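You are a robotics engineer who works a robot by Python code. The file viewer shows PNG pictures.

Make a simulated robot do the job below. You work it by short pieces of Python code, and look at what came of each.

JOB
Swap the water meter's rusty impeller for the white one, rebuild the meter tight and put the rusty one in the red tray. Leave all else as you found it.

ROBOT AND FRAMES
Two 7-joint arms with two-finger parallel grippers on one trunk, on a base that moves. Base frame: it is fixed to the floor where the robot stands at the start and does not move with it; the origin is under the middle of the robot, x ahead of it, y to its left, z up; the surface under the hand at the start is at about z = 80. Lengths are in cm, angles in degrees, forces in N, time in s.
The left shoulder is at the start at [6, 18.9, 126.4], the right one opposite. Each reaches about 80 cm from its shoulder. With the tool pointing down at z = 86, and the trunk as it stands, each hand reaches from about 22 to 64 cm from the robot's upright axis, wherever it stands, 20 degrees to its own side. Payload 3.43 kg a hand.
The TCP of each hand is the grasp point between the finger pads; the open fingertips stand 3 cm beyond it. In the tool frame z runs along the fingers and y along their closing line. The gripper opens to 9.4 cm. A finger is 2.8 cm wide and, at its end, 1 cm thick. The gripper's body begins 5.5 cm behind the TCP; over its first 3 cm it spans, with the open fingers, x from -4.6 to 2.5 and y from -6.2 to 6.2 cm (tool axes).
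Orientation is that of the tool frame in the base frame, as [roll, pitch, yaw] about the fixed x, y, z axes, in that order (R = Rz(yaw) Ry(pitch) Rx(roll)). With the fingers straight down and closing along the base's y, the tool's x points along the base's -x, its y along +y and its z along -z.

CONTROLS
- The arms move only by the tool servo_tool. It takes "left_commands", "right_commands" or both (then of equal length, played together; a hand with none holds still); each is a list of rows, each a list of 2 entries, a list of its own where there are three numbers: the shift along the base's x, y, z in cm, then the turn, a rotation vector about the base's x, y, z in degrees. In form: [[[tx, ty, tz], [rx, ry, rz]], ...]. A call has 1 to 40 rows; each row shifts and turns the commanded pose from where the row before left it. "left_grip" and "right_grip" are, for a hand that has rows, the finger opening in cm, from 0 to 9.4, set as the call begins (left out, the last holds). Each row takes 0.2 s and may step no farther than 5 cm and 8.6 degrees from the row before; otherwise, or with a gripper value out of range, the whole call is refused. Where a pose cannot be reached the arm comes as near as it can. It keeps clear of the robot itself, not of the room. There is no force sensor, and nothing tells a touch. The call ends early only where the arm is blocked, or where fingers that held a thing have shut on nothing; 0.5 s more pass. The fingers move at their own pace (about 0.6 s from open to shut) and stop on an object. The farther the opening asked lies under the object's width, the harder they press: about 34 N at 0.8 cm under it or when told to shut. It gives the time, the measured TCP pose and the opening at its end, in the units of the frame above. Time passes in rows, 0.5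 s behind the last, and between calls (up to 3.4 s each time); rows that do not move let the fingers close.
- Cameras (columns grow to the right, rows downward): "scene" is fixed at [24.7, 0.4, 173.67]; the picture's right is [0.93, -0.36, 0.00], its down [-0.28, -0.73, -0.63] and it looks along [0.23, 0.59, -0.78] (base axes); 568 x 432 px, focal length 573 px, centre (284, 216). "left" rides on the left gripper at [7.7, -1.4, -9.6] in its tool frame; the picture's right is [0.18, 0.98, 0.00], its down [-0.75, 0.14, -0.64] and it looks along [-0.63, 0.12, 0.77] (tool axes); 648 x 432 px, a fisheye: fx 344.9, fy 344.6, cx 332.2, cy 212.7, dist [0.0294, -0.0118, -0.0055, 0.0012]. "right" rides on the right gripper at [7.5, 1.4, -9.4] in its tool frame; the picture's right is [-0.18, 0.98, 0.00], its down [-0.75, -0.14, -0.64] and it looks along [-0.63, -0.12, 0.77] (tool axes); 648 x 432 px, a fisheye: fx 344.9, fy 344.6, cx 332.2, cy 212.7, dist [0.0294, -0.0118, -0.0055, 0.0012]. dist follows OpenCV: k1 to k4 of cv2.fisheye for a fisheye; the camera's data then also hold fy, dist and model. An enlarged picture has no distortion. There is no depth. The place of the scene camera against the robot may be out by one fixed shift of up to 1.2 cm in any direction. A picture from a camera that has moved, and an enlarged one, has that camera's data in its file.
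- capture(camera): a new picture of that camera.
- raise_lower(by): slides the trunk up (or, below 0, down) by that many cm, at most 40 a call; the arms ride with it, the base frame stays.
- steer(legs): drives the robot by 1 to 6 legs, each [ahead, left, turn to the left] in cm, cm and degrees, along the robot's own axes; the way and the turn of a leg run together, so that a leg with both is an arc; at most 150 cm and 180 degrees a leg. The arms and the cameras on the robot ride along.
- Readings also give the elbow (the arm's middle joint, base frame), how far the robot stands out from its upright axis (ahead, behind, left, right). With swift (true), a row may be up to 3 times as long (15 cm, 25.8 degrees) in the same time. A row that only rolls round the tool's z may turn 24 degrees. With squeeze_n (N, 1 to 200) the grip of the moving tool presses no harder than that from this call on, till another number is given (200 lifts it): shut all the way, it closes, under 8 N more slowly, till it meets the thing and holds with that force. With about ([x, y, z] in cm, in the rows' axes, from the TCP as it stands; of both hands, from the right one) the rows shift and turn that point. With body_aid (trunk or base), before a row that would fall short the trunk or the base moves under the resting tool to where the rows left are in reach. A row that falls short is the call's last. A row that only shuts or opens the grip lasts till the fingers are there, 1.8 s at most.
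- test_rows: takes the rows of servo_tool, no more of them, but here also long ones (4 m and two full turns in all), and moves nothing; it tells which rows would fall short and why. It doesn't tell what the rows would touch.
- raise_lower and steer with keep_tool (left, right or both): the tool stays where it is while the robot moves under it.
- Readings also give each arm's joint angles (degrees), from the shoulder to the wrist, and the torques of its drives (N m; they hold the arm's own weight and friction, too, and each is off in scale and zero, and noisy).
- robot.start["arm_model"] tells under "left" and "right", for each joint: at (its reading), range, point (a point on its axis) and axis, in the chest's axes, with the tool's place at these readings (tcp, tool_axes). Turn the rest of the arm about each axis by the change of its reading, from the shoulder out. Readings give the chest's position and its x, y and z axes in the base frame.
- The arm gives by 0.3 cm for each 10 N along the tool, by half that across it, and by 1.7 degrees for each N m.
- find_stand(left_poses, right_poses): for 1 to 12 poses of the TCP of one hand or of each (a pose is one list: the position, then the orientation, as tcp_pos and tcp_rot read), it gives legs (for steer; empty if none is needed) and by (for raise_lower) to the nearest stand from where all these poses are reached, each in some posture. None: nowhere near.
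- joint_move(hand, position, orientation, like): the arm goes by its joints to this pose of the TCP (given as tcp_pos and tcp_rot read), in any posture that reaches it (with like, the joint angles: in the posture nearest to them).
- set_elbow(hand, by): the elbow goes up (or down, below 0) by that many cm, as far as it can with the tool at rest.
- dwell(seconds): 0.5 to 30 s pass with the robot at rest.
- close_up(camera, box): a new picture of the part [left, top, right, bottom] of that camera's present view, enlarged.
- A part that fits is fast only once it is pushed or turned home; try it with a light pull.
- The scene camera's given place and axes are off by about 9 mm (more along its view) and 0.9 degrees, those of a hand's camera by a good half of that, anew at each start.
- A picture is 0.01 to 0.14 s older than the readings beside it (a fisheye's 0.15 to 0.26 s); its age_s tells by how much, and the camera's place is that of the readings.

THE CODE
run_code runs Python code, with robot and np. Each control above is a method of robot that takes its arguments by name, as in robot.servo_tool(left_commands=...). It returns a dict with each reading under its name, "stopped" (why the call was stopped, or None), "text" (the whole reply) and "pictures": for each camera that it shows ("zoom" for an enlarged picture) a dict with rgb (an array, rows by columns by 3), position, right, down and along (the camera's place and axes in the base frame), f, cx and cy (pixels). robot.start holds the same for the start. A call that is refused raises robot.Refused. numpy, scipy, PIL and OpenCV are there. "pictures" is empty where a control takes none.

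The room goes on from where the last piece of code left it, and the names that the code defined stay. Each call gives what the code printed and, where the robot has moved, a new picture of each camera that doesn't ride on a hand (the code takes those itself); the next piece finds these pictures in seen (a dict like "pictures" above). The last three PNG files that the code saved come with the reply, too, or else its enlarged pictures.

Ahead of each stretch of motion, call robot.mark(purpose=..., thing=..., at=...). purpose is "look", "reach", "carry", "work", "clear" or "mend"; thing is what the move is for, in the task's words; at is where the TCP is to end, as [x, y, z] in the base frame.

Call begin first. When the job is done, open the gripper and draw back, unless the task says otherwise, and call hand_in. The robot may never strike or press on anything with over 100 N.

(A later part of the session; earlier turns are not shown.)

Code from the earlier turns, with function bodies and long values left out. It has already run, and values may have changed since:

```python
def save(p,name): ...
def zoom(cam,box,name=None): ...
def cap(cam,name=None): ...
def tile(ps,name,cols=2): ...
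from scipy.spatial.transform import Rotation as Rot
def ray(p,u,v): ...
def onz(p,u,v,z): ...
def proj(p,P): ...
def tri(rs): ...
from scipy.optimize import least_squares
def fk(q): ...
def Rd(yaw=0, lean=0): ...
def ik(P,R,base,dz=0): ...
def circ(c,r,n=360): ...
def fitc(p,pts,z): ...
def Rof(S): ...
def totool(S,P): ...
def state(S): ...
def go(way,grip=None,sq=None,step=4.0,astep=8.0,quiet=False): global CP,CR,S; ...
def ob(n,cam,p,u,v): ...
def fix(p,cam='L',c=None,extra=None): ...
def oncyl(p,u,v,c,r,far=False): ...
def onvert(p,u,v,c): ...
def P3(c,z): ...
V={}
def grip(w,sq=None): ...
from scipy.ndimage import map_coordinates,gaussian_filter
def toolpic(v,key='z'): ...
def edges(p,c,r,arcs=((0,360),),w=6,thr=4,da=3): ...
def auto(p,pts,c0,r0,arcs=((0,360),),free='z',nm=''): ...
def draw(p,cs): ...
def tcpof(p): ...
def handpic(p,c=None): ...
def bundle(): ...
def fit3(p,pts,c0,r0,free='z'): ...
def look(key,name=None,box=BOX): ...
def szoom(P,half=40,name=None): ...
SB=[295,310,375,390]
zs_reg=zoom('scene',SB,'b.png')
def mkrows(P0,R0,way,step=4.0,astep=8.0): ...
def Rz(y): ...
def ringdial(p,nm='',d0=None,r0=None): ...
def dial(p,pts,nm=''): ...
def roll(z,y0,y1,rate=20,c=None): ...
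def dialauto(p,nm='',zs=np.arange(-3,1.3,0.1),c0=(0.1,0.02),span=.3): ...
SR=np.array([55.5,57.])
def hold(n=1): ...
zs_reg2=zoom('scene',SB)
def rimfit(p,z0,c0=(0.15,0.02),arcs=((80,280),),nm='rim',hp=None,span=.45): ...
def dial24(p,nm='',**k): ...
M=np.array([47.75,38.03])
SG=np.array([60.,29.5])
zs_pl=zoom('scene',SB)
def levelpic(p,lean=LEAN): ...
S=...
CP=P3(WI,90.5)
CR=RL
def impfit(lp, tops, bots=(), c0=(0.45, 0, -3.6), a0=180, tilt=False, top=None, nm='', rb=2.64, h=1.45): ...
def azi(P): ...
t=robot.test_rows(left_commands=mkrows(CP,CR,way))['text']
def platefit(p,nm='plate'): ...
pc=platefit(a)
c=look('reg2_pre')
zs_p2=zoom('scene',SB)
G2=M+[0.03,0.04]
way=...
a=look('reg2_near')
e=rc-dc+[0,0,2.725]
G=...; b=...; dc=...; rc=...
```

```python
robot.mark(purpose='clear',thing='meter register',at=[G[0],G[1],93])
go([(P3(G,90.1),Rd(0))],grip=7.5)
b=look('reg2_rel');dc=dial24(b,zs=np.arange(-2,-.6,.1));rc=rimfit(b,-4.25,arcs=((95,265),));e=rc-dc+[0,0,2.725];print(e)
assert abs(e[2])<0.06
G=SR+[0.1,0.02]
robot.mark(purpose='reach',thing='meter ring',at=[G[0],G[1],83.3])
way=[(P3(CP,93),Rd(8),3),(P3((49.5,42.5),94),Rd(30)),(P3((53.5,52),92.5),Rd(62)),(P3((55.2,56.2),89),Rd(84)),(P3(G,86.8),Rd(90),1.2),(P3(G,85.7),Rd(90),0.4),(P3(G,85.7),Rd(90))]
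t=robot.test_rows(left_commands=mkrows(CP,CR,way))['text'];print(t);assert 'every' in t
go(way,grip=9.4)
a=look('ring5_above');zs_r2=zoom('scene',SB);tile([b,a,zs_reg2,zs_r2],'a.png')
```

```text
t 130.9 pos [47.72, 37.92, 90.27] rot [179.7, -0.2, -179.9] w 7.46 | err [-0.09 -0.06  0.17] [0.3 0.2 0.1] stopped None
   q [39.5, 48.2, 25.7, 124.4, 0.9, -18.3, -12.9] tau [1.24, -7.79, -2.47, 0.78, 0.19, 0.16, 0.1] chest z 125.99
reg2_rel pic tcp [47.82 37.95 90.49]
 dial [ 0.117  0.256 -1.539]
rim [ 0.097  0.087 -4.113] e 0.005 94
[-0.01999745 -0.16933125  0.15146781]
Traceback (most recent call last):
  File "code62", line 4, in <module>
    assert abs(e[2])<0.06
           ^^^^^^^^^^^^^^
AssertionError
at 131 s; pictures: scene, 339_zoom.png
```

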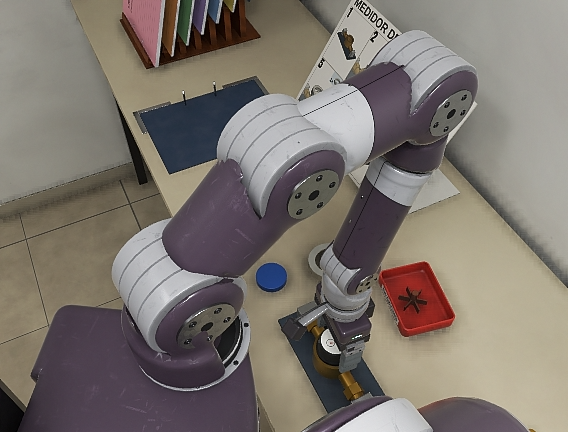

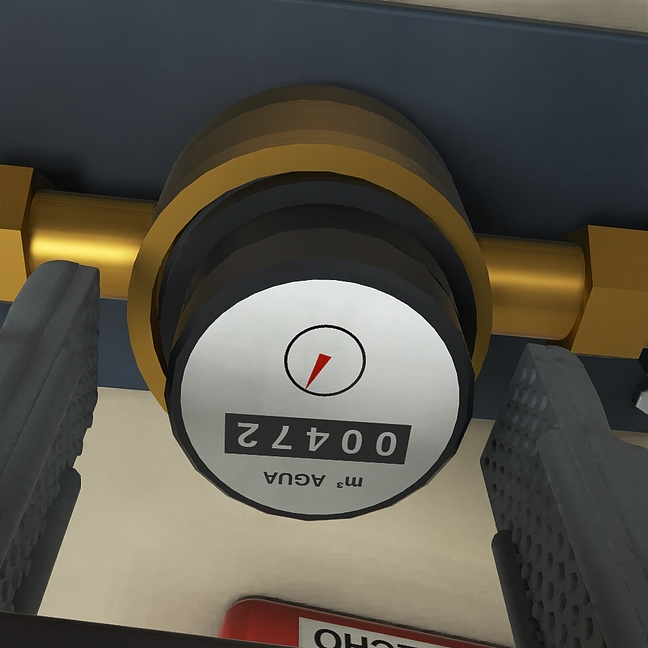

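```python
zz=zoom('left',[255,70,400,230]);zs=zoom('scene',SB)
def tiltfit(p,c,r,arcs=((0,360),),nm='',w=4):
    E=edges(p,c,r,arcs,w);D=np.array([ray(p,u,v)[1] for u,v in E]);o=p['position']
    def f(x):
        n=Rot.from_rotvec([x[3],x[4],0],degrees=True).apply([0,0,1]);Q=o+D*(((x[:3]-o)@n)/(D@n))[:,None];return np.linalg.norm(Q-x[:3],axis=1)-r
    s=least_squares(f,np.r_[c,0,0],loss='cauchy',f_scale=.015);print(nm,s.x.round(3),np.median(np.abs(s.fun)).round(4),len(E));return s.x
for k,z0 in(('reg_pre',-4.1),('reg_grip',-4.1),('reg2_seat',-4.3),('reg2_rel',-4.2)):
    p=V[k]['z'];print(k);d_=dial24(p,zs=np.arange(-2,-.6,.1));r_=rimfit(p,z0,arcs=((105,255),));tiltfit(handpic(p),d_,2.4,nm='  dial tilt')
tile([zz,draw(handpic(b),[(rc,3.6),(rc,3.15),(dc,2.4)]),zs_reg2,zs],'a.png')
```

```text
reg_pre
 dial [ 0.327  0.17  -1.371]
rim [ 0.323  0.186 -4.088] e 0.004 98
  dial tilt [ 0.316  0.171 -1.352 -0.412  0.101] 0.0016 120
reg_grip
 dial [ 0.186  0.02  -1.375]
rim [ 0.158  0.031 -4.102] e 0.004 100
  dial tilt [ 0.181  0.023 -1.368 -0.398 -0.021] 0.0014 120
reg2_seat
 dial [ 0.091  0.032 -1.541]
rim [ 0.12   0.063 -4.302] e 0.004 98
  dial tilt [ 0.089  0.037 -1.538 -0.532 -0.094] 0.0016 120
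reg2_rel
 dial [ 0.117  0.256 -1.539]
rim [ 0.146  0.081 -4.272] e 0.004 91
  dial tilt [ 0.112  0.259 -1.533 -0.39  -0.06 ] 0.0015 120
at 131 s; pictures: a.png
```

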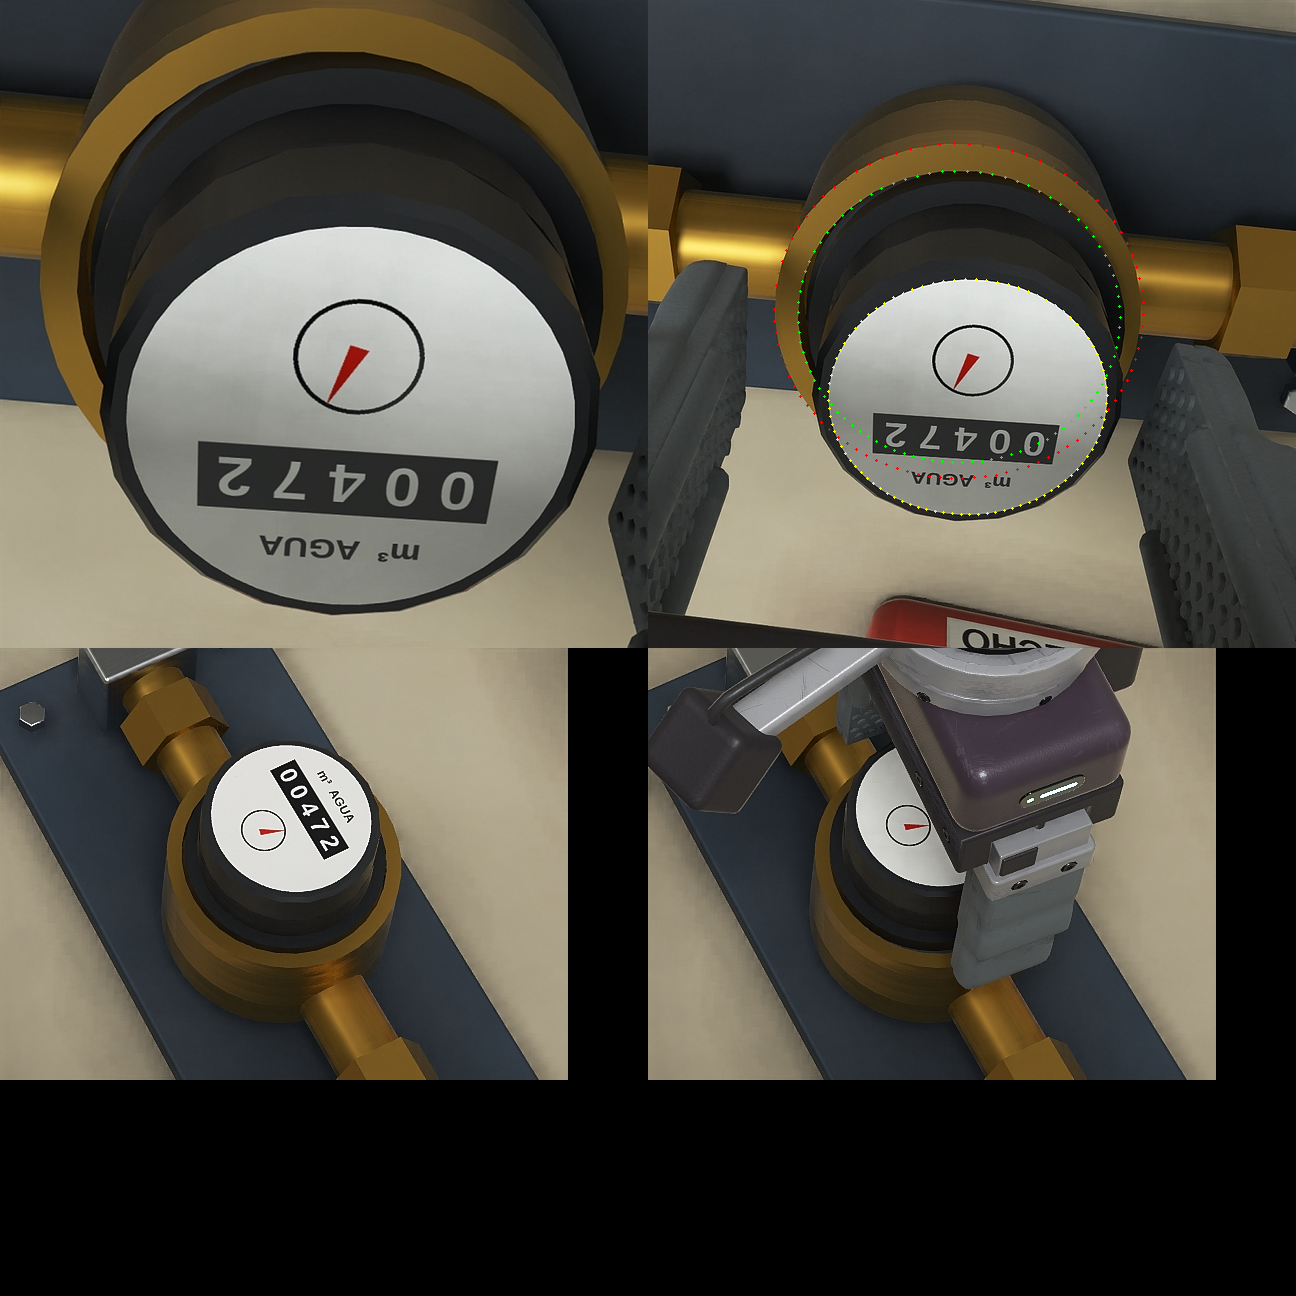

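```python
G=SR+[0.1,0.02]
robot.mark(purpose='reach',thing='meter ring',at=[G[0],G[1],83.3])
way=[(P3(CP,93),Rd(8),3),(P3((49.5,42.5),94),Rd(30)),(P3((53.5,52),92.5),Rd(62)),(P3((55.2,56.2),89),Rd(84)),(P3(G,86.8),Rd(90),1.2),(P3(G,85.7),Rd(90),0.4),(P3(G,85.7),Rd(90))]
t=robot.test_rows(left_commands=mkrows(CP,CR,way))['text'];print(t);assert 'every' in t
go(way,grip=9.4)
a=look('ring5_above');zs_r2=zoom('scene',SB);tile([a,zs_r2],'a.png')
def circsearch(hp,r,z0,c0=(0.15,0.02),arcs=((0,360),),span=.5,zspan=.6,nm=''):
    im=gaussian_filter(np.asarray(hp['rgb']).astype(float),(1.5,1.5,0));best=(-1e9,None)
    an=np.radians(np.concatenate([np.arange(a0,a1,6) for a0,a1 in arcs]));e=np.c_[np.cos(an),np.sin(an),0*an]
    def val(c,r):
        U=np.clip(proj(hp,c+r*e).round().astype(int),0,647);return im[U[:,1],U[:,0]]
    for z in np.arange(z0-zspan,z0+zspan+.01,.1):
        for dx in np.arange(-span,span+.01,.07):
            for dy in np.arange(-span,span+.01,.07):
                c=np.array([c0[0]+dx,c0[1]+dy,z]);s=np.sqrt(np.linalg.norm(val(c,r-.05)-val(c,r+.05),axis=1)).mean()
                if s>best[0]: best=(s,c)
    return auto(hp,None,best[1],r,arcs,nm=nm)[0]
c=circsearch(handpic(a),4.05,-3.9,nm='ring on table')
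```

```text
every row is in reach
t 134.6 pos [55.43, 57.22, 85.74] rot [179.7, -0.1, -89.9] w 9.35 | err [-0.17  0.2   0.04] [-0.1  0.3  0.1] stopped None
   q [65.9, 65.5, 12.5, 92.6, -1.1, 9.7, 52.9] tau [0.99, -9.93, -4.04, -2.76, 0.2, 0.09, 0.06] chest z 125.98
ring5_above pic tcp [55.52 57.16 85.79]
ring on table c [ 0.141  0.076 -3.819] r 4.05 e 0.007 n 112
at 135 s; pictures: scene, a.png
```

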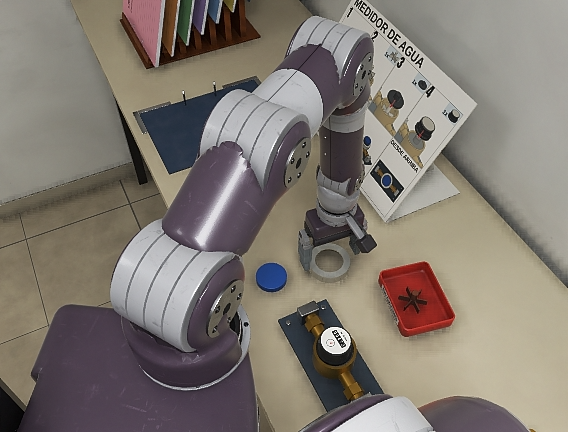

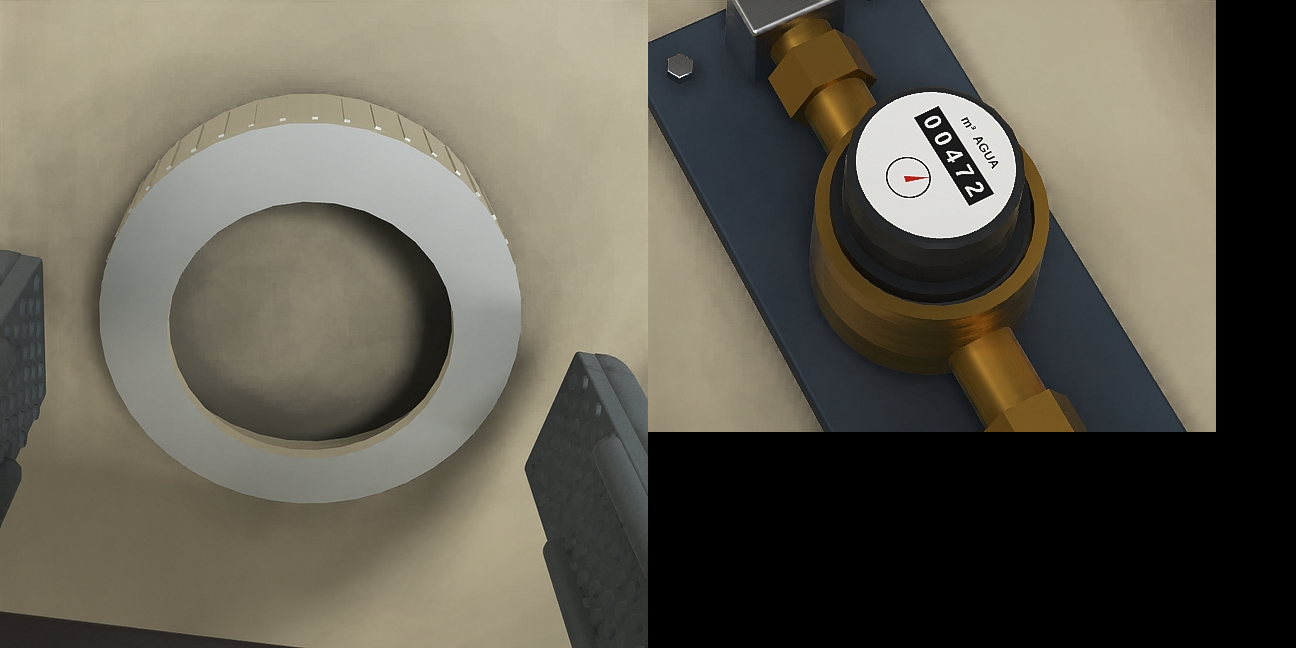

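```python
G=G+[-0.05,-0.02]
go([(P3(G,83.6),Rd(90),0.7),(P3(G,83.3),Rd(90),0.3)],quiet=True)
grip(0,sq=40)
a=look('ring5_grip');c=circsearch(handpic(a),4.05,-1.4,arcs=((40,320),),nm='ring in hand',span=.3,zspan=.4)
G2=np.array([47.75,38.12])
robot.mark(purpose='carry',thing='meter ring',at=[47.75,38.03,88.4])
way=[(P3(G,85),Rd(90),0.9),(P3((55.2,56),90),Rd(112)),(P3((53.5,52),93.5),Rd(135)),(P3((49.5,42.5),94),Rd(166)),(P3((48.1,38.9),93.5),Rd(178),1.4),(P3(G2,93),Rd(180),0.5),(P3(G2,92.4),Rd(180),0.2),(P3(G2,92.4),Rd(180))]
t=robot.test_rows(left_commands=mkrows(CP,CR,way))['text'];print(t);assert 'every' in t
go(way)
b=look('ring5_over');tile([a,b],'a.png');c=circsearch(handpic(b),4.05,-1.4,arcs=((40,320),),nm='ring in hand',span=.3,zspan=.4)
rc=rimfit(b,-6.6,arcs=((135,235),))
```

```text
t 136.9 pos [55.52, 56.89, 83.54] rot [179.6, 0.1, -89.9] w 8.01 | err [-0.03 -0.11  0.24] [0.1 0.4 0.1] stopped None
   q [65.7, 69.3, 12.8, 89.6, -2.2, 8.4, 54.0] tau [0.79, -10.1, -4.28, -2.27, 0.21, -0.01, 0.18] chest z 125.98
ring5_grip pic tcp [55.36 56.99 83.45]
ring in hand c [ 0.266  0.015 -1.478] r 4.05 e 0.01 n 90
every row is in reach
t 141.8 pos [47.74, 38.09, 92.42] rot [179.9, 0.2, 0.2] w 8.01 | err [-0.01 -0.03  0.02] [-0.1  0.2  0.2] stopped None
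   q [40.2, 32.3, 42.3, 116.5, -0.4, -10.9, 167.7] tau [1.07, -7.01, -3.09, -0.18, 0.26, 0.15, 0.0] chest z 125.93
ring5_over pic tcp [47.53 38.01 92.63]
ring in hand c [ 0.259  0.014 -1.477] r 4.05 e 0.011 n 91
rim [ 0.196  0.045 -6.452] e 0.004 48
at 142 s; pictures: scene, a.png
```

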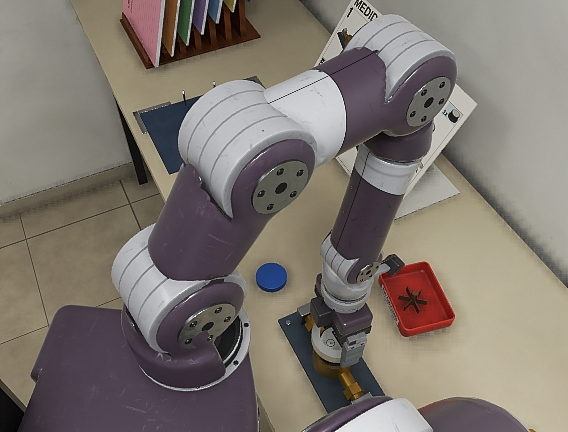

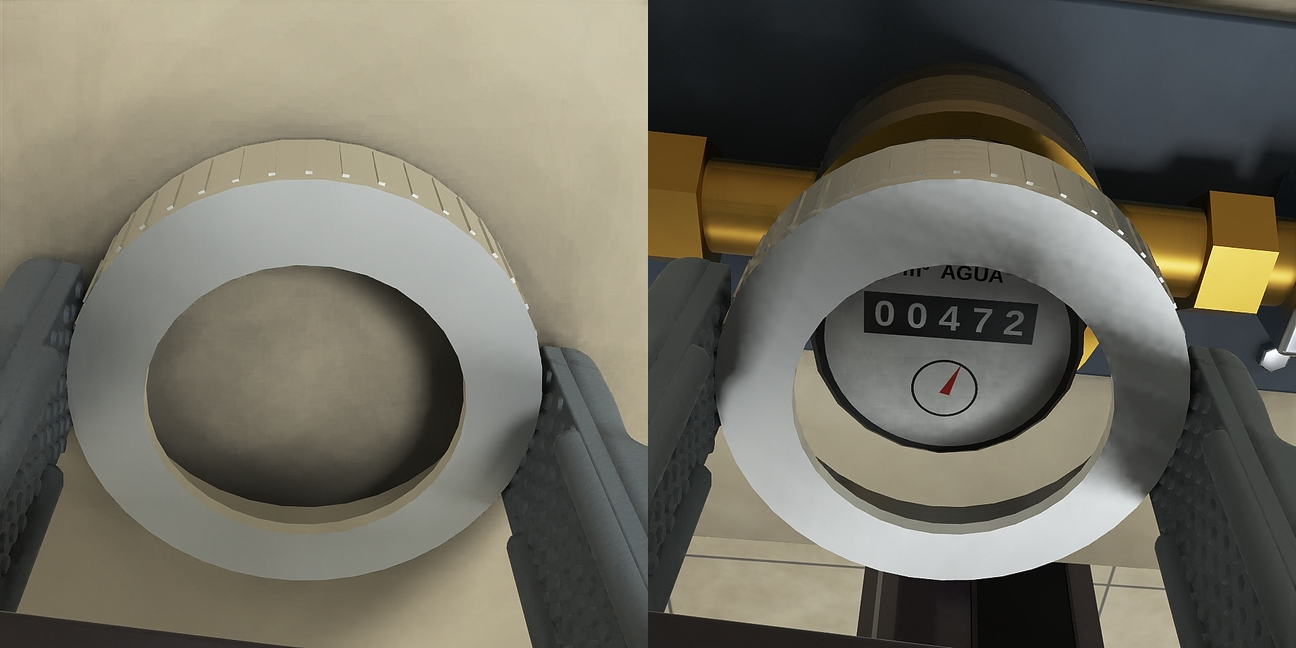

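```python
hp=handpic(b)
tiltfit(hp,c,4.05,((0,360),),'ring tilt',w=6);tiltfit(handpic(V['ring_up']['z']),np.array([0.206,0.021,-1.403]),4.05,((0,360),),'ring tilt at removal',w=6);tiltfit(handpic(V['ring5_above']['z']),np.array([0.141,0.076,-3.819]),4.05,((0,360),),'ring on table',w=6)
auto(hp,None,c,2.78,free='r',nm='ring hole')
dc,_=auto(hp,[(824-648,335),(1070-648,335),(945-648,446),(860-648,410),(1035-648,410)],[0.2,-.1,-3.8],2.4,((-85,85),),nm='dial')
auto(hp,None,dc-[0,0,.15],2.62,((-70,70),),free='r',nm='register outer')
print(dc-c,rc-c)
```

```text
ring tilt [ 0.251  0.026 -1.459 -0.535  0.235] 0.0039 115
ring tilt at removal [ 0.196  0.029 -1.384 -0.37   0.394] 0.0032 115
ring on table [ 0.134  0.089 -3.807 -0.598  0.046] 0.0042 117
ring hole c [ 0.259  0.025 -1.477] r 2.767 e 0.008 n 119
dial c [ 0.241 -0.115 -3.84 ] r 2.4 e 0.001 n 57
register outer c [ 0.228 -0.119 -3.99 ] r 2.69 e 0.007 n 47
[-0.0174497  -0.12919686 -2.36320078] [-0.06235421  0.03019464 -4.975172  ]
at 142 s; pictures: none, as the robot has not moved
```

```python
RC=c.copy();R180=Rd(180)
Ga=G2+[0.02,0.12];Gb=G2+[0.05,-0.08]
go([(P3(Ga,91.6),R180,0.4),(P3(Ga,89.9),R180,0.25),(P3(Gb,89.45),R180,0.17),(P3(Gb,89.45),R180),(P3(Gb,89.45),R180)])
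b=look('ring5_near');tile([b,zoom('scene',SB)],'a.png')
c=circsearch(handpic(b),4.05,-1.45,c0=(.25,.02),arcs=((40,320),),nm='ring in hand',span=.15,zspan=.2);dc=dial24(b,zs=np.arange(-1.4,-.2,.1));print(dc-c)
```

```text
t 144.8 pos [47.64, 38.08, 89.54] rot [179.9, 0.2, 0.2] w 8.01 | err [-0.16  0.04  0.09] [-0.1  0.2  0.2] stopped None
   q [40.2, 38.1, 44.0, 111.7, -0.3, -13.6, 167.6] tau [0.93, -7.61, -3.1, 0.36, 0.16, 0.08, 0.09] chest z 125.93
ring5_near pic tcp [47.7  38.13 89.66]
ring in hand c [ 0.257  0.014 -1.476] r 4.05 e 0.01 n 92
 dial [ 0.288 -0.051 -0.909]
[ 0.03121827 -0.06443051  0.5665413 ]
at 145 s; pictures: scene, a.png
```

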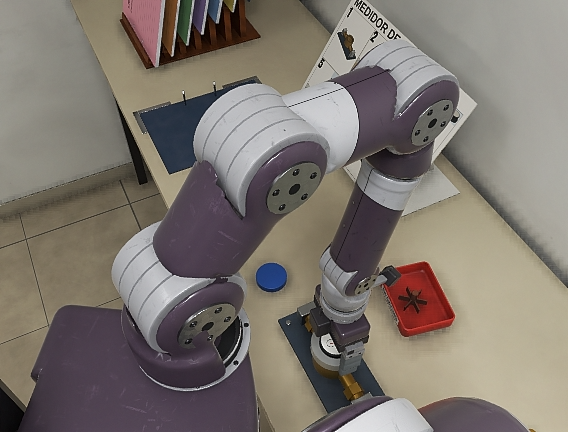

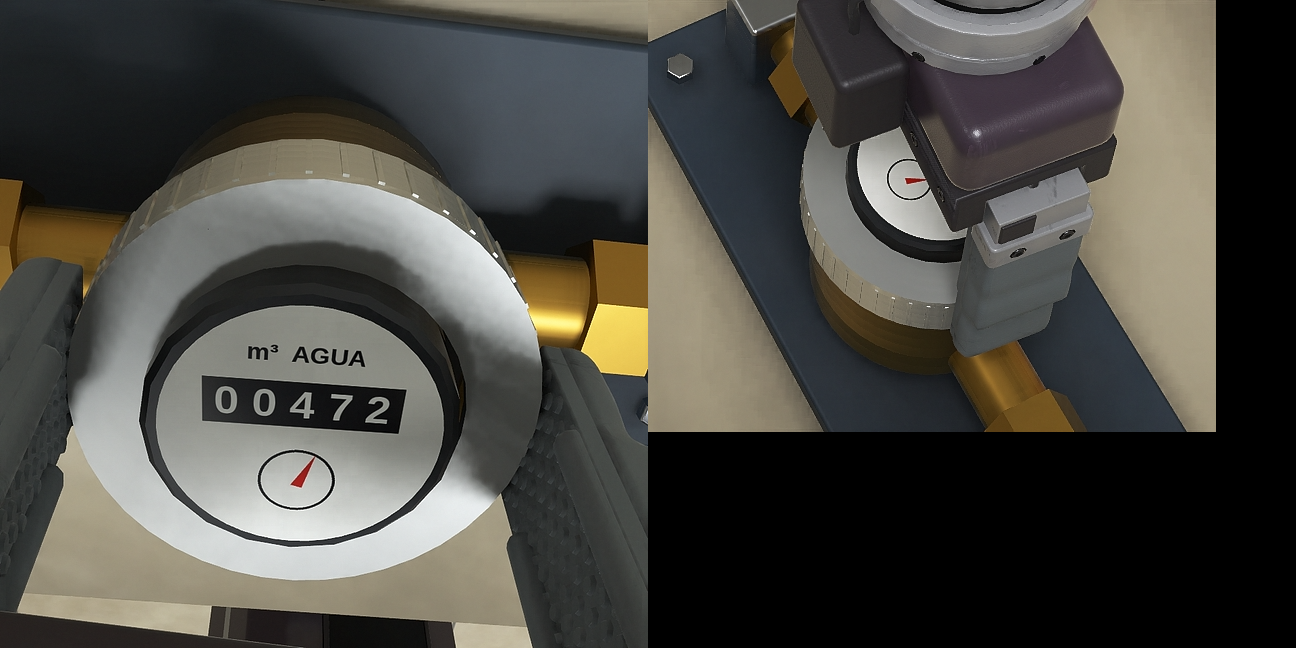

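```python
D0=np.array([47.843,37.92,88.75])
zs=zoom('scene',SB);ds,_=auto(fix(zs,'S'),None,D0+[0,.08,0],2.413,((125,260),),free='r',nm='dial scene');regoff=(ds-D0)[:2];print('register offset',regoff)
ringoff=regoff+(dc-c)[:2];print('ring offset from axis (world)',ringoff)
G=Gb-0.8*np.clip(ringoff,-.12,.12)
go([(P3(G,89.35),R180),(P3(G,88.15),R180,0.2),(P3(G,88.15),R180),(P3(G,88.15),R180)])
b=look('ring5_on');tile([b,zoom('scene',SB)],'a.png')
def ringstate(p,c0=(.2,.02)):
    c=circsearch(handpic(p),4.05,-1.4,c0=c0,arcs=((40,320),),nm='ring',span=.15,zspan=.3);d=dial24(p,zs=np.arange(-0.9,1.3,.1),c0=c0,span=.225);print('   dial above ring',(d-c).round(3),' (tight at the start: 2.083)');return d-c
ringstate(b)
```

```text
dial scene c [47.833 38.041 88.75 ] r 2.416 e 0.001 n 40
register offset [-0.00980949  0.12104526]
ring offset from axis (world) [0.02140878 0.05661475]
t 146.7 pos [47.71, 38.08, 88.46] rot [179.9, 0.1, 0.2] w 8.01 | err [-0.07  0.09  0.31] [-0.1  0.1  0.2] stopped None
   q [40.0, 40.2, 44.5, 109.9, -0.4, -14.5, 167.9] tau [0.49, -5.85, -1.75, 1.03, -0.09, 0.43, 0.06] chest z 126.0
ring5_on pic tcp [47.58 38.   88.53]
ring c [ 0.271  0.021 -1.503] r 4.05 e 0.006 n 91
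 dial [ 0.301 -0.003  0.13 ]
   dial above ring [ 0.03  -0.024  1.633]  (tight at the start: 2.083)
at 147 s; pictures: scene, a.png
```

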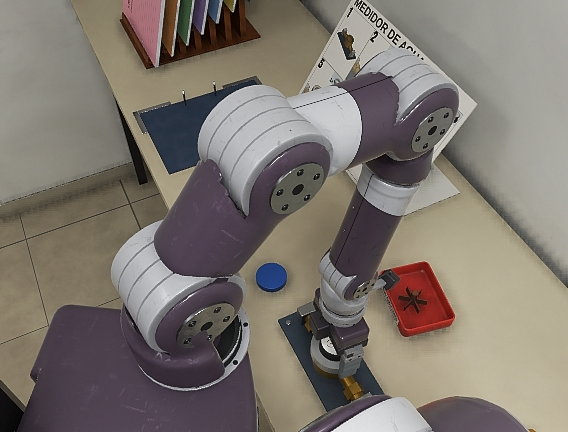

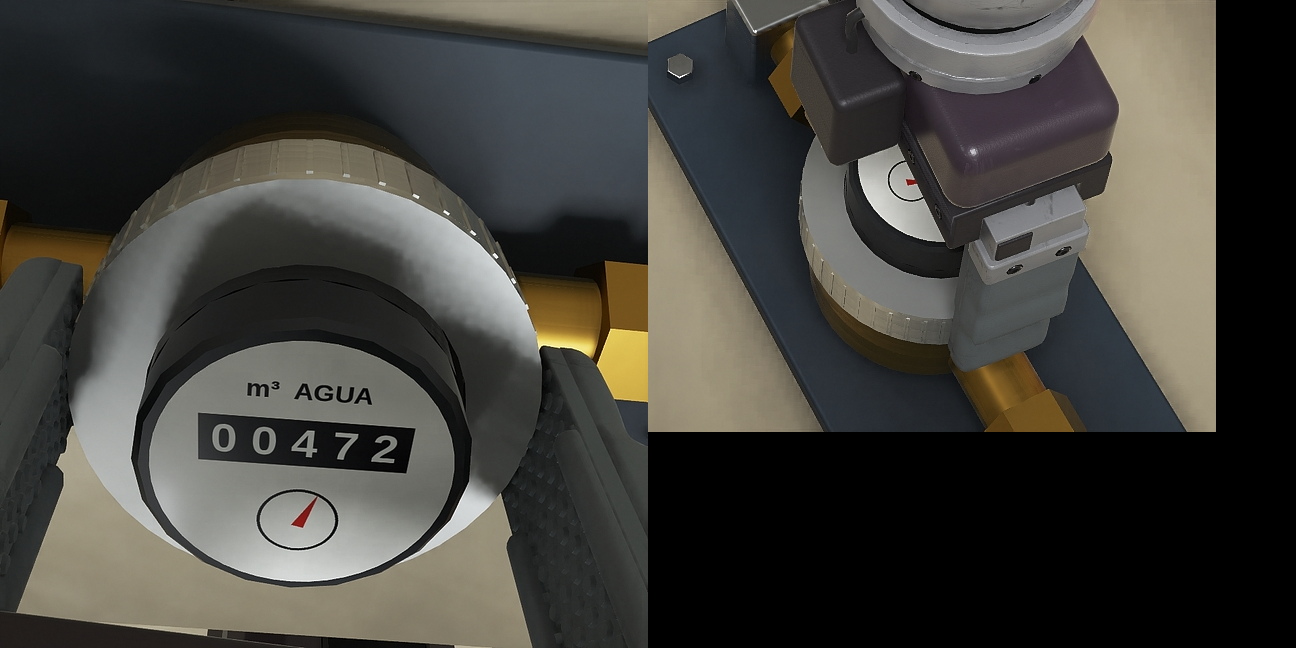

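```python
robot.mark(purpose='work',thing='meter ring',at=[47.7,38.0,87.9])
MR=np.array([47.70,37.98])
go([(P3(MR,88.12),Rd(148),4,8)]+roll(88.12,148,64,17,MR)+[(P3(MR,88.1),Rd(60))])
b=look('s120');d=ringstate(b,(.26,.02))
if d[2]>1.66:
    MR=np.array([47.66,38.02])
    go([(P3(MR,88.08),Rd(52))]+roll(88.08,52,-136,19,MR)+[(P3(MR,88.08),Rd(-140))])
    a=look('s320');d=ringstate(a,(.26,.02));tile([b,a],'a.png')
```

```text
t 149.1 pos [47.68, 38.09, 88.37] rot [179.9, 0.3, -119.6] w 8.01 | err [-0.02  0.11  0.27] [ 0.31 -0.06  0.4 ] stopped None
   q [39.6, 40.0, 45.1, 109.7, 1.5, -14.9, 46.7] tau [0.91, -5.36, -2.22, 0.33, -0.01, 0.44, -0.06] chest z 125.89
s120 pic tcp [47.55 38.06 88.55]
ring c [ 0.273  0.02  -1.505] r 4.05 e 0.008 n 82
 dial [0.322 0.069 0.172]
   dial above ring [0.049 0.048 1.677]  (tight at the start: 2.083)
t 151.9 pos [47.72, 38.18, 88.29] rot [179.8, -0.2, 40.4] w 8.01 | err [0.06 0.16 0.21] [-0.02 -0.28  0.4 ] stopped None
   q [40.2, 39.4, 46.2, 109.1, -0.6, -15.0, -151.9] tau [0.89, -5.59, -1.31, 1.54, 0.14, 0.72, -0.02] chest z 125.89
s320 pic tcp [47.6  38.14 88.34]
ring c [ 0.261  0.018 -1.488] r 4.05 e 0.006 n 87
 dial [ 0.25  -0.001  0.282]
   dial above ring [-0.012 -0.019  1.77 ]  (tight at the start: 2.083)
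at 152 s; pictures: scene, a.png
```

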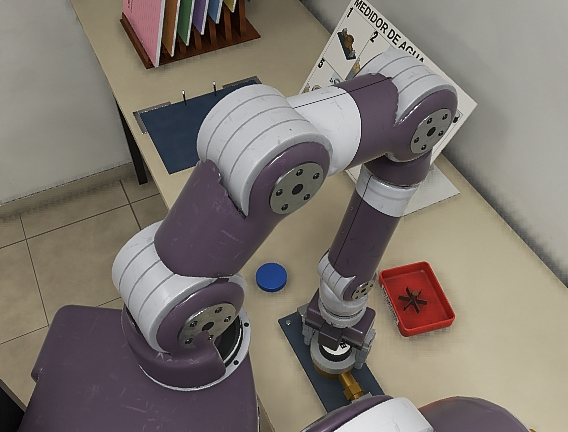

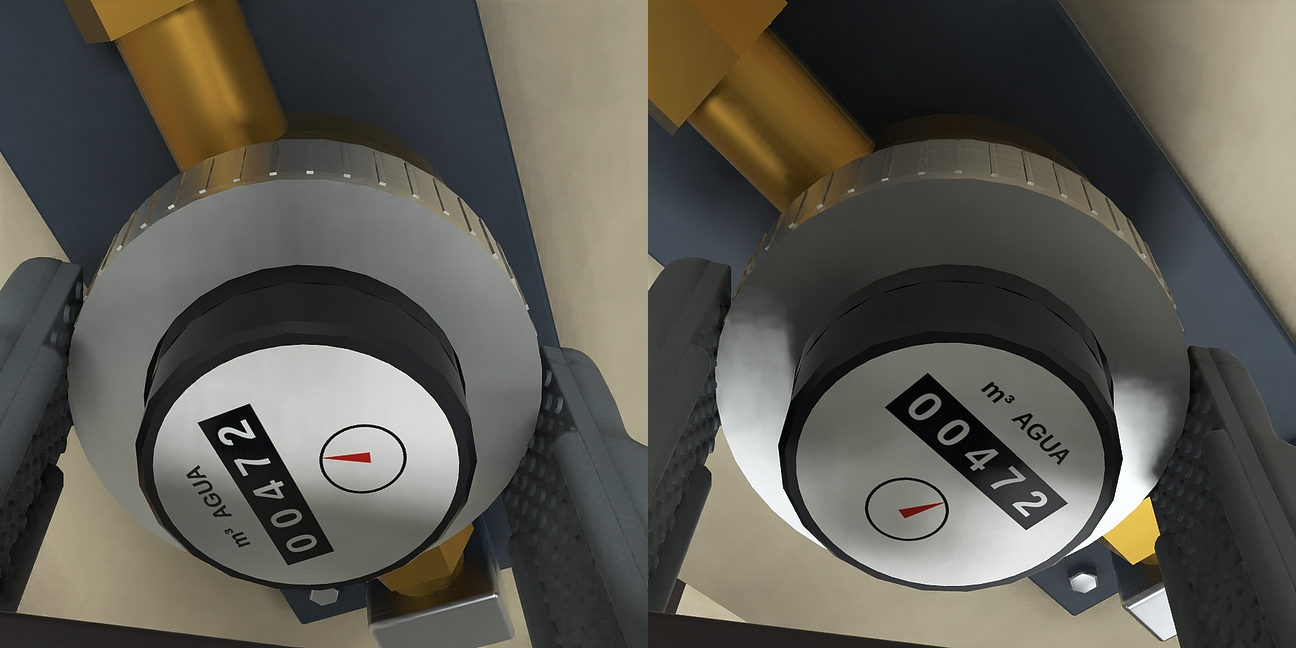

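```python
MR=np.array([47.70,38.0]);ims=[]
for k,z in((2,88.17),(3,88.04)):
    go([(P3(MR,z),Rd(-140))],grip=9.4,quiet=True)
    go(roll(z,-140,180,23,MR),quiet=True)
    grip(0,sq=40)
    go([(P3(MR,z-0.1),Rd(172))]+roll(z-0.1,172,-134,20,MR)+[(P3(MR,z-0.13),Rd(-140))])
    a=look('s%d'%(320*k));d=ringstate(a,(.2,.02));ims.append(a)
    if abs(d[2]-(1.633+0.15*320*k/360))>0.05 or S['stopped']: break
tile(ims,'a.png')
```

```text
t 156.7 pos [47.64, 38.13, 88.35] rot [179.7, 0.3, 0.4] w 8.05 | err [-0.06  0.13  0.18] [-0.3  0.3  0.4] stopped None
   q [40.3, 39.6, 46.1, 108.7, -1.0, -14.3, 168.5] tau [0.59, -6.95, -2.41, 0.41, 0.27, 0.15, -0.05] chest z 125.89
t 160.7 pos [47.63, 38.07, 88.11] rot [179.8, 0.0, 40.3] w 8.04 | err [-0.07  0.07  0.07] [-0.15 -0.13  0.3 ] stopped None
   q [40.3, 40.2, 45.7, 109.1, -1.0, -15.2, -151.8] tau [0.88, -7.25, -2.35, 0.9, 0.14, 0.29, 0.07] chest z 125.88
s640 pic tcp [47.61 37.89 88.3 ]
ring c [ 0.206  0.018 -1.442] r 4.05 e 0.007 n 83
 dial [0.198 0.002 0.458]
   dial above ring [-0.008 -0.016  1.9  ]  (tight at the start: 2.083)
t 165.7 pos [47.52, 38.01, 88.09] rot [179.7, 0.2, 0.3] w 7.81 | err [-0.18  0.01  0.05] [-0.3  0.2  0.3] stopped None
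   q [40.0, 40.6, 45.2, 109.2, -0.3, -14.8, 168.0] tau [0.23, -6.76, -2.16, 0.94, 0.03, 0.32, 0.05] chest z 125.96
t 169.7 pos [47.69, 38.01, 87.98] rot [179.9, 0.3, 40.1] w 7.79 | err [-0.01  0.01  0.07] [-0.27  0.17  0.1 ] stopped None
   q [40.1, 40.9, 45.3, 109.0, -0.8, -15.0, -151.9] tau [1.06, -7.45, -2.28, 0.92, 0.04, 0.18, 0.07] chest z 126.01
s960 pic tcp [47.56 37.96 88.07]
ring c [ 0.152  0.023 -1.413] r 4.05 e 0.006 n 70
 dial [ 0.158 -0.001  0.617]
   dial above ring [ 0.005 -0.024  2.03 ]  (tight at the start: 2.083)
at 170 s; pictures: scene, a.png
```

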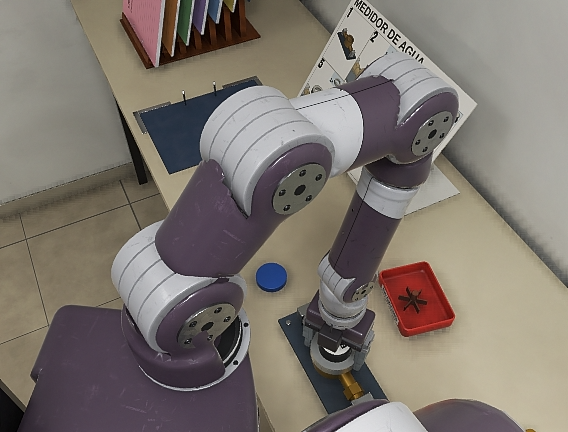

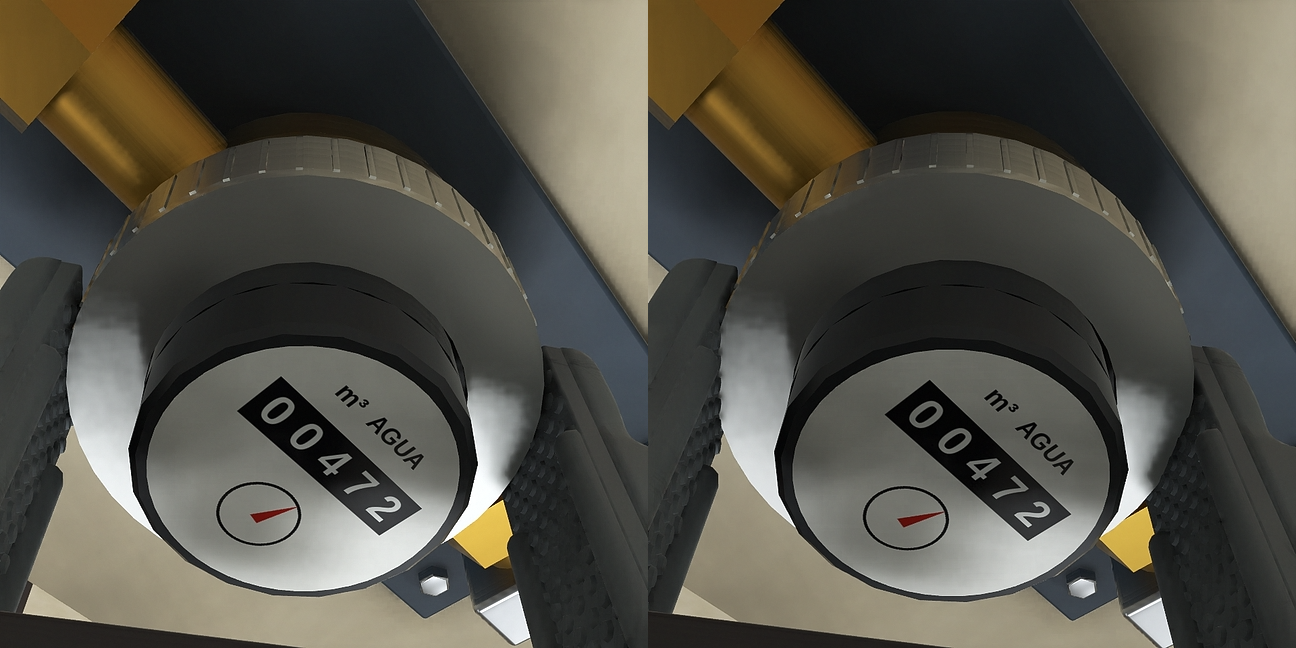

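```python
z=87.93
go([(P3(MR,z),Rd(-140))],grip=9.4,quiet=True)
go(roll(z,-140,60,23,MR),quiet=True)
grip(0,sq=40)
a=look('s960g')
go([(P3(MR,z-0.06),Rd(52))]+roll(z-0.06,52,-28,16,MR)+[(P3(MR,z-0.06),Rd(-44),4,8),(P3(MR,z-0.06),Rd(-52),4,4)])
b=look('s1072');ringstate(b);tile([a,b],'a.png')
```

```text
t 173.4 pos [47.74, 38.05, 87.98] rot [-179.9, 0.0, -119.6] w 8.07 | err [0.04 0.05 0.05] [-0.05 -0.09  0.4 ] stopped None
   q [39.9, 39.6, 47.2, 107.8, 0.2, -14.7, 47.5] tau [0.56, -6.2, -1.56, 2.38, 0.11, 0.59, 0.05] chest z 126.01
s960g pic tcp [47.56 38.05 88.19]
t 175.9 pos [47.79, 38.0, 87.89] rot [180.0, 0.1, 128.8] w 8.07 | err [0.09 0.   0.02] [-0.08 -0.06  0.8 ] stopped None
   q [40.0, 41.0, 45.3, 109.0, 0.0, -15.5, -63.8] tau [0.13, -6.98, -2.06, 1.47, -0.25, 0.54, -0.45] chest z 126.02
s1072 pic tcp [47.54 38.09 87.96]
ring c [ 0.239  0.025 -1.392] r 4.05 e 0.005 n 85
 dial [0.214 0.047 0.68 ]
   dial above ring [-0.025  0.022  2.073]  (tight at the start: 2.083)
at 176 s; pictures: scene, a.png
```

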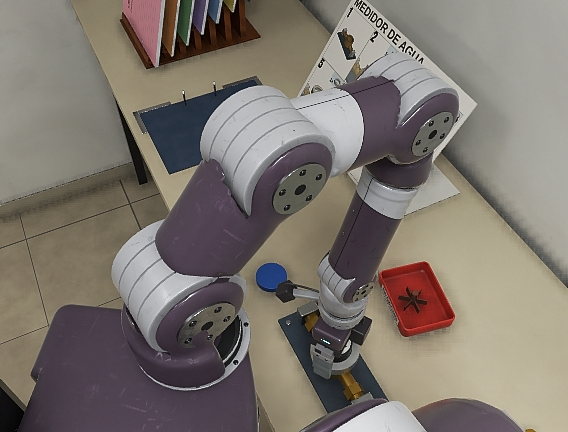

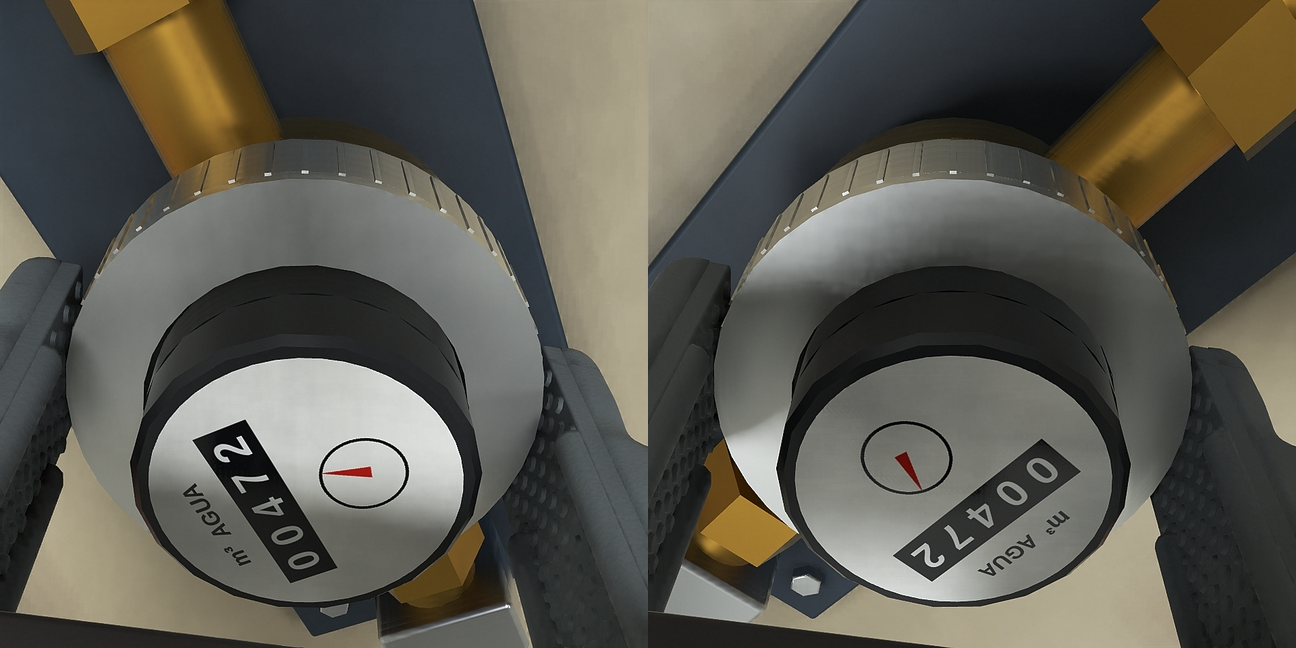

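```python
y=-52;ims=[]
for i in range(3):
    y-=5
    go([(P3(MR,z-0.06),Rd(y),4,2.5)])
    b=look('s%d'%(1020-y));ims.append(b)
    if S['left_joint torques'][6]<-1.2 or S['stopped']: break
ringstate(b);tile(ims[-2:],'a.png')
```

```text
t 176.5 pos [47.8, 38.0, 87.89] rot [180.0, 0.1, 123.8] w 8.07 | err [0.1  0.   0.02] [-0.08 -0.06  0.8 ] stopped None
   q [40.1, 41.0, 45.3, 109.0, -0.1, -15.4, -68.8] tau [0.65, -6.76, -2.72, 0.83, -0.3, 0.59, -0.52] chest z 125.85
s1077 pic tcp [47.62 38.04 88.03]
t 177.1 pos [47.8, 38.0, 87.89] rot [-180.0, 0.2, 119.1] w 8.07 | err [0.1  0.   0.02] [-0.18 -0.1   1.1 ] stopped None
   q [39.9, 40.9, 45.4, 109.0, 0.0, -15.5, -73.5] tau [0.22, -6.93, -2.22, 1.56, -0.5, 0.3, -0.42] chest z 125.85
s1082 pic tcp [47.56 38.04 87.98]
t 177.8 pos [47.8, 38.02, 87.89] rot [179.9, 0.1, 114.7] w 8.05 | err [0.1  0.02 0.02] [-0.05 -0.13  1.7 ] stopped None
   q [40.2, 40.9, 45.4, 109.0, -0.1, -15.4, -78.1] tau [-0.14, -6.98, -1.79, 1.67, -0.66, 0.68, -1.12] chest z 126.07
s1087 pic tcp [47.52 38.06 88.02]
ring c [ 0.177  0.025 -1.397] r 4.05 e 0.004 n 83
 dial [0.145 0.039 0.688]
   dial above ring [-0.032  0.014  2.085]  (tight at the start: 2.083)
at 178 s; pictures: scene, a.png
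```

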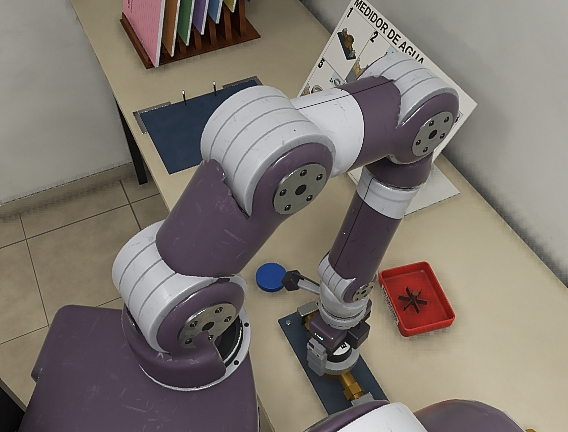

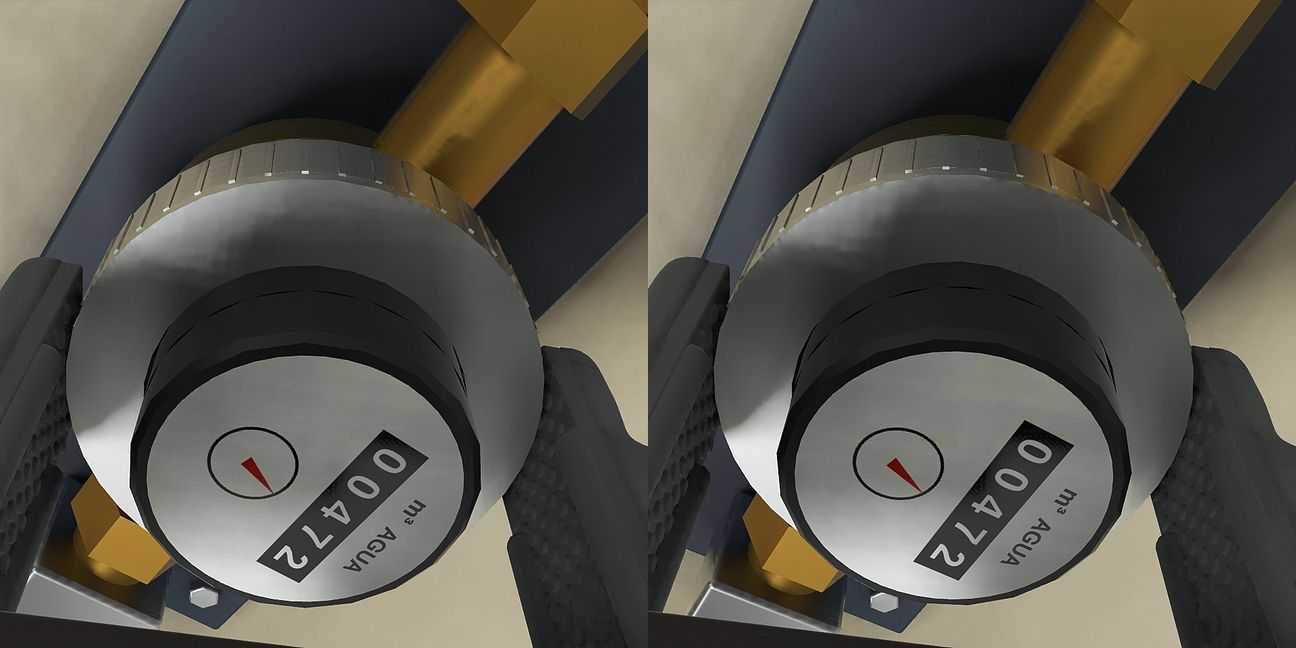

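```python
def knurl(p,c,arc=(140,230),r=4.07,dz=-0.2):
    g=np.asarray(p['rgb']).astype(float).mean(2);an=np.radians(np.arange(arc[0],arc[1],0.1));v=0
    for k in(-.05,0,.05):
        U=proj(p,np.c_[c[0]+r*np.cos(an),c[1]+r*np.sin(an),np.full(len(an),c[2]+dz+k)]);v=v+map_coordinates(g,U.T[::-1],order=1)
    v=(v-gaussian_filter(v,40))*np.hanning(len(v));s=(v*np.exp(1j*48*an)).sum();return round(np.degrees(np.angle(s))/48,2),round(abs(s)/len(v),1)
KB=[300,335,372,390];CS=np.array([47.883,38.046,86.5])
k0=zoom('scene',KB);print('scene before',knurl(fix(k0,'S'),CS,(225,285)),'start',knurl(fix(zs_reg,'S'),CS,(225,285)))
y-=4
go([(P3(MR,z-0.06),Rd(y),4,2),(P3(MR,z-0.06),Rd(y))])
b=look('s1091');d=ringstate(b);k1=zoom('scene',KB);print('scene after',knurl(fix(k1,'S'),CS,(225,285)))
tile([ims[-1],b,k0,k1],'a.png')
```

```text
scene before (np.float64(1.01), np.float64(1.8)) start (np.float64(-2.07), np.float64(4.1))
t 178.6 pos [47.8, 38.01, 87.89] rot [-180.0, 0.1, 110.5] w 8.06 | err [0.1  0.01 0.02] [-0.09 -0.03  1.5 ] stopped None
   q [40.1, 40.9, 45.4, 108.9, -0.1, -15.4, -82.1] tau [-0.7, -6.67, -1.6, 2.02, -0.72, 0.71, -0.83] chest z 126.07
s1091 pic tcp [47.58 38.1  88.06]
ring c [ 0.26   0.025 -1.404] r 4.05 e 0.005 n 81
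 dial [0.233 0.034 0.679]
   dial above ring [-0.027  0.009  2.083]  (tight at the start: 2.083)
scene after (np.float64(1.04), np.float64(1.9))
at 179 s; pictures: scene, a.png
```

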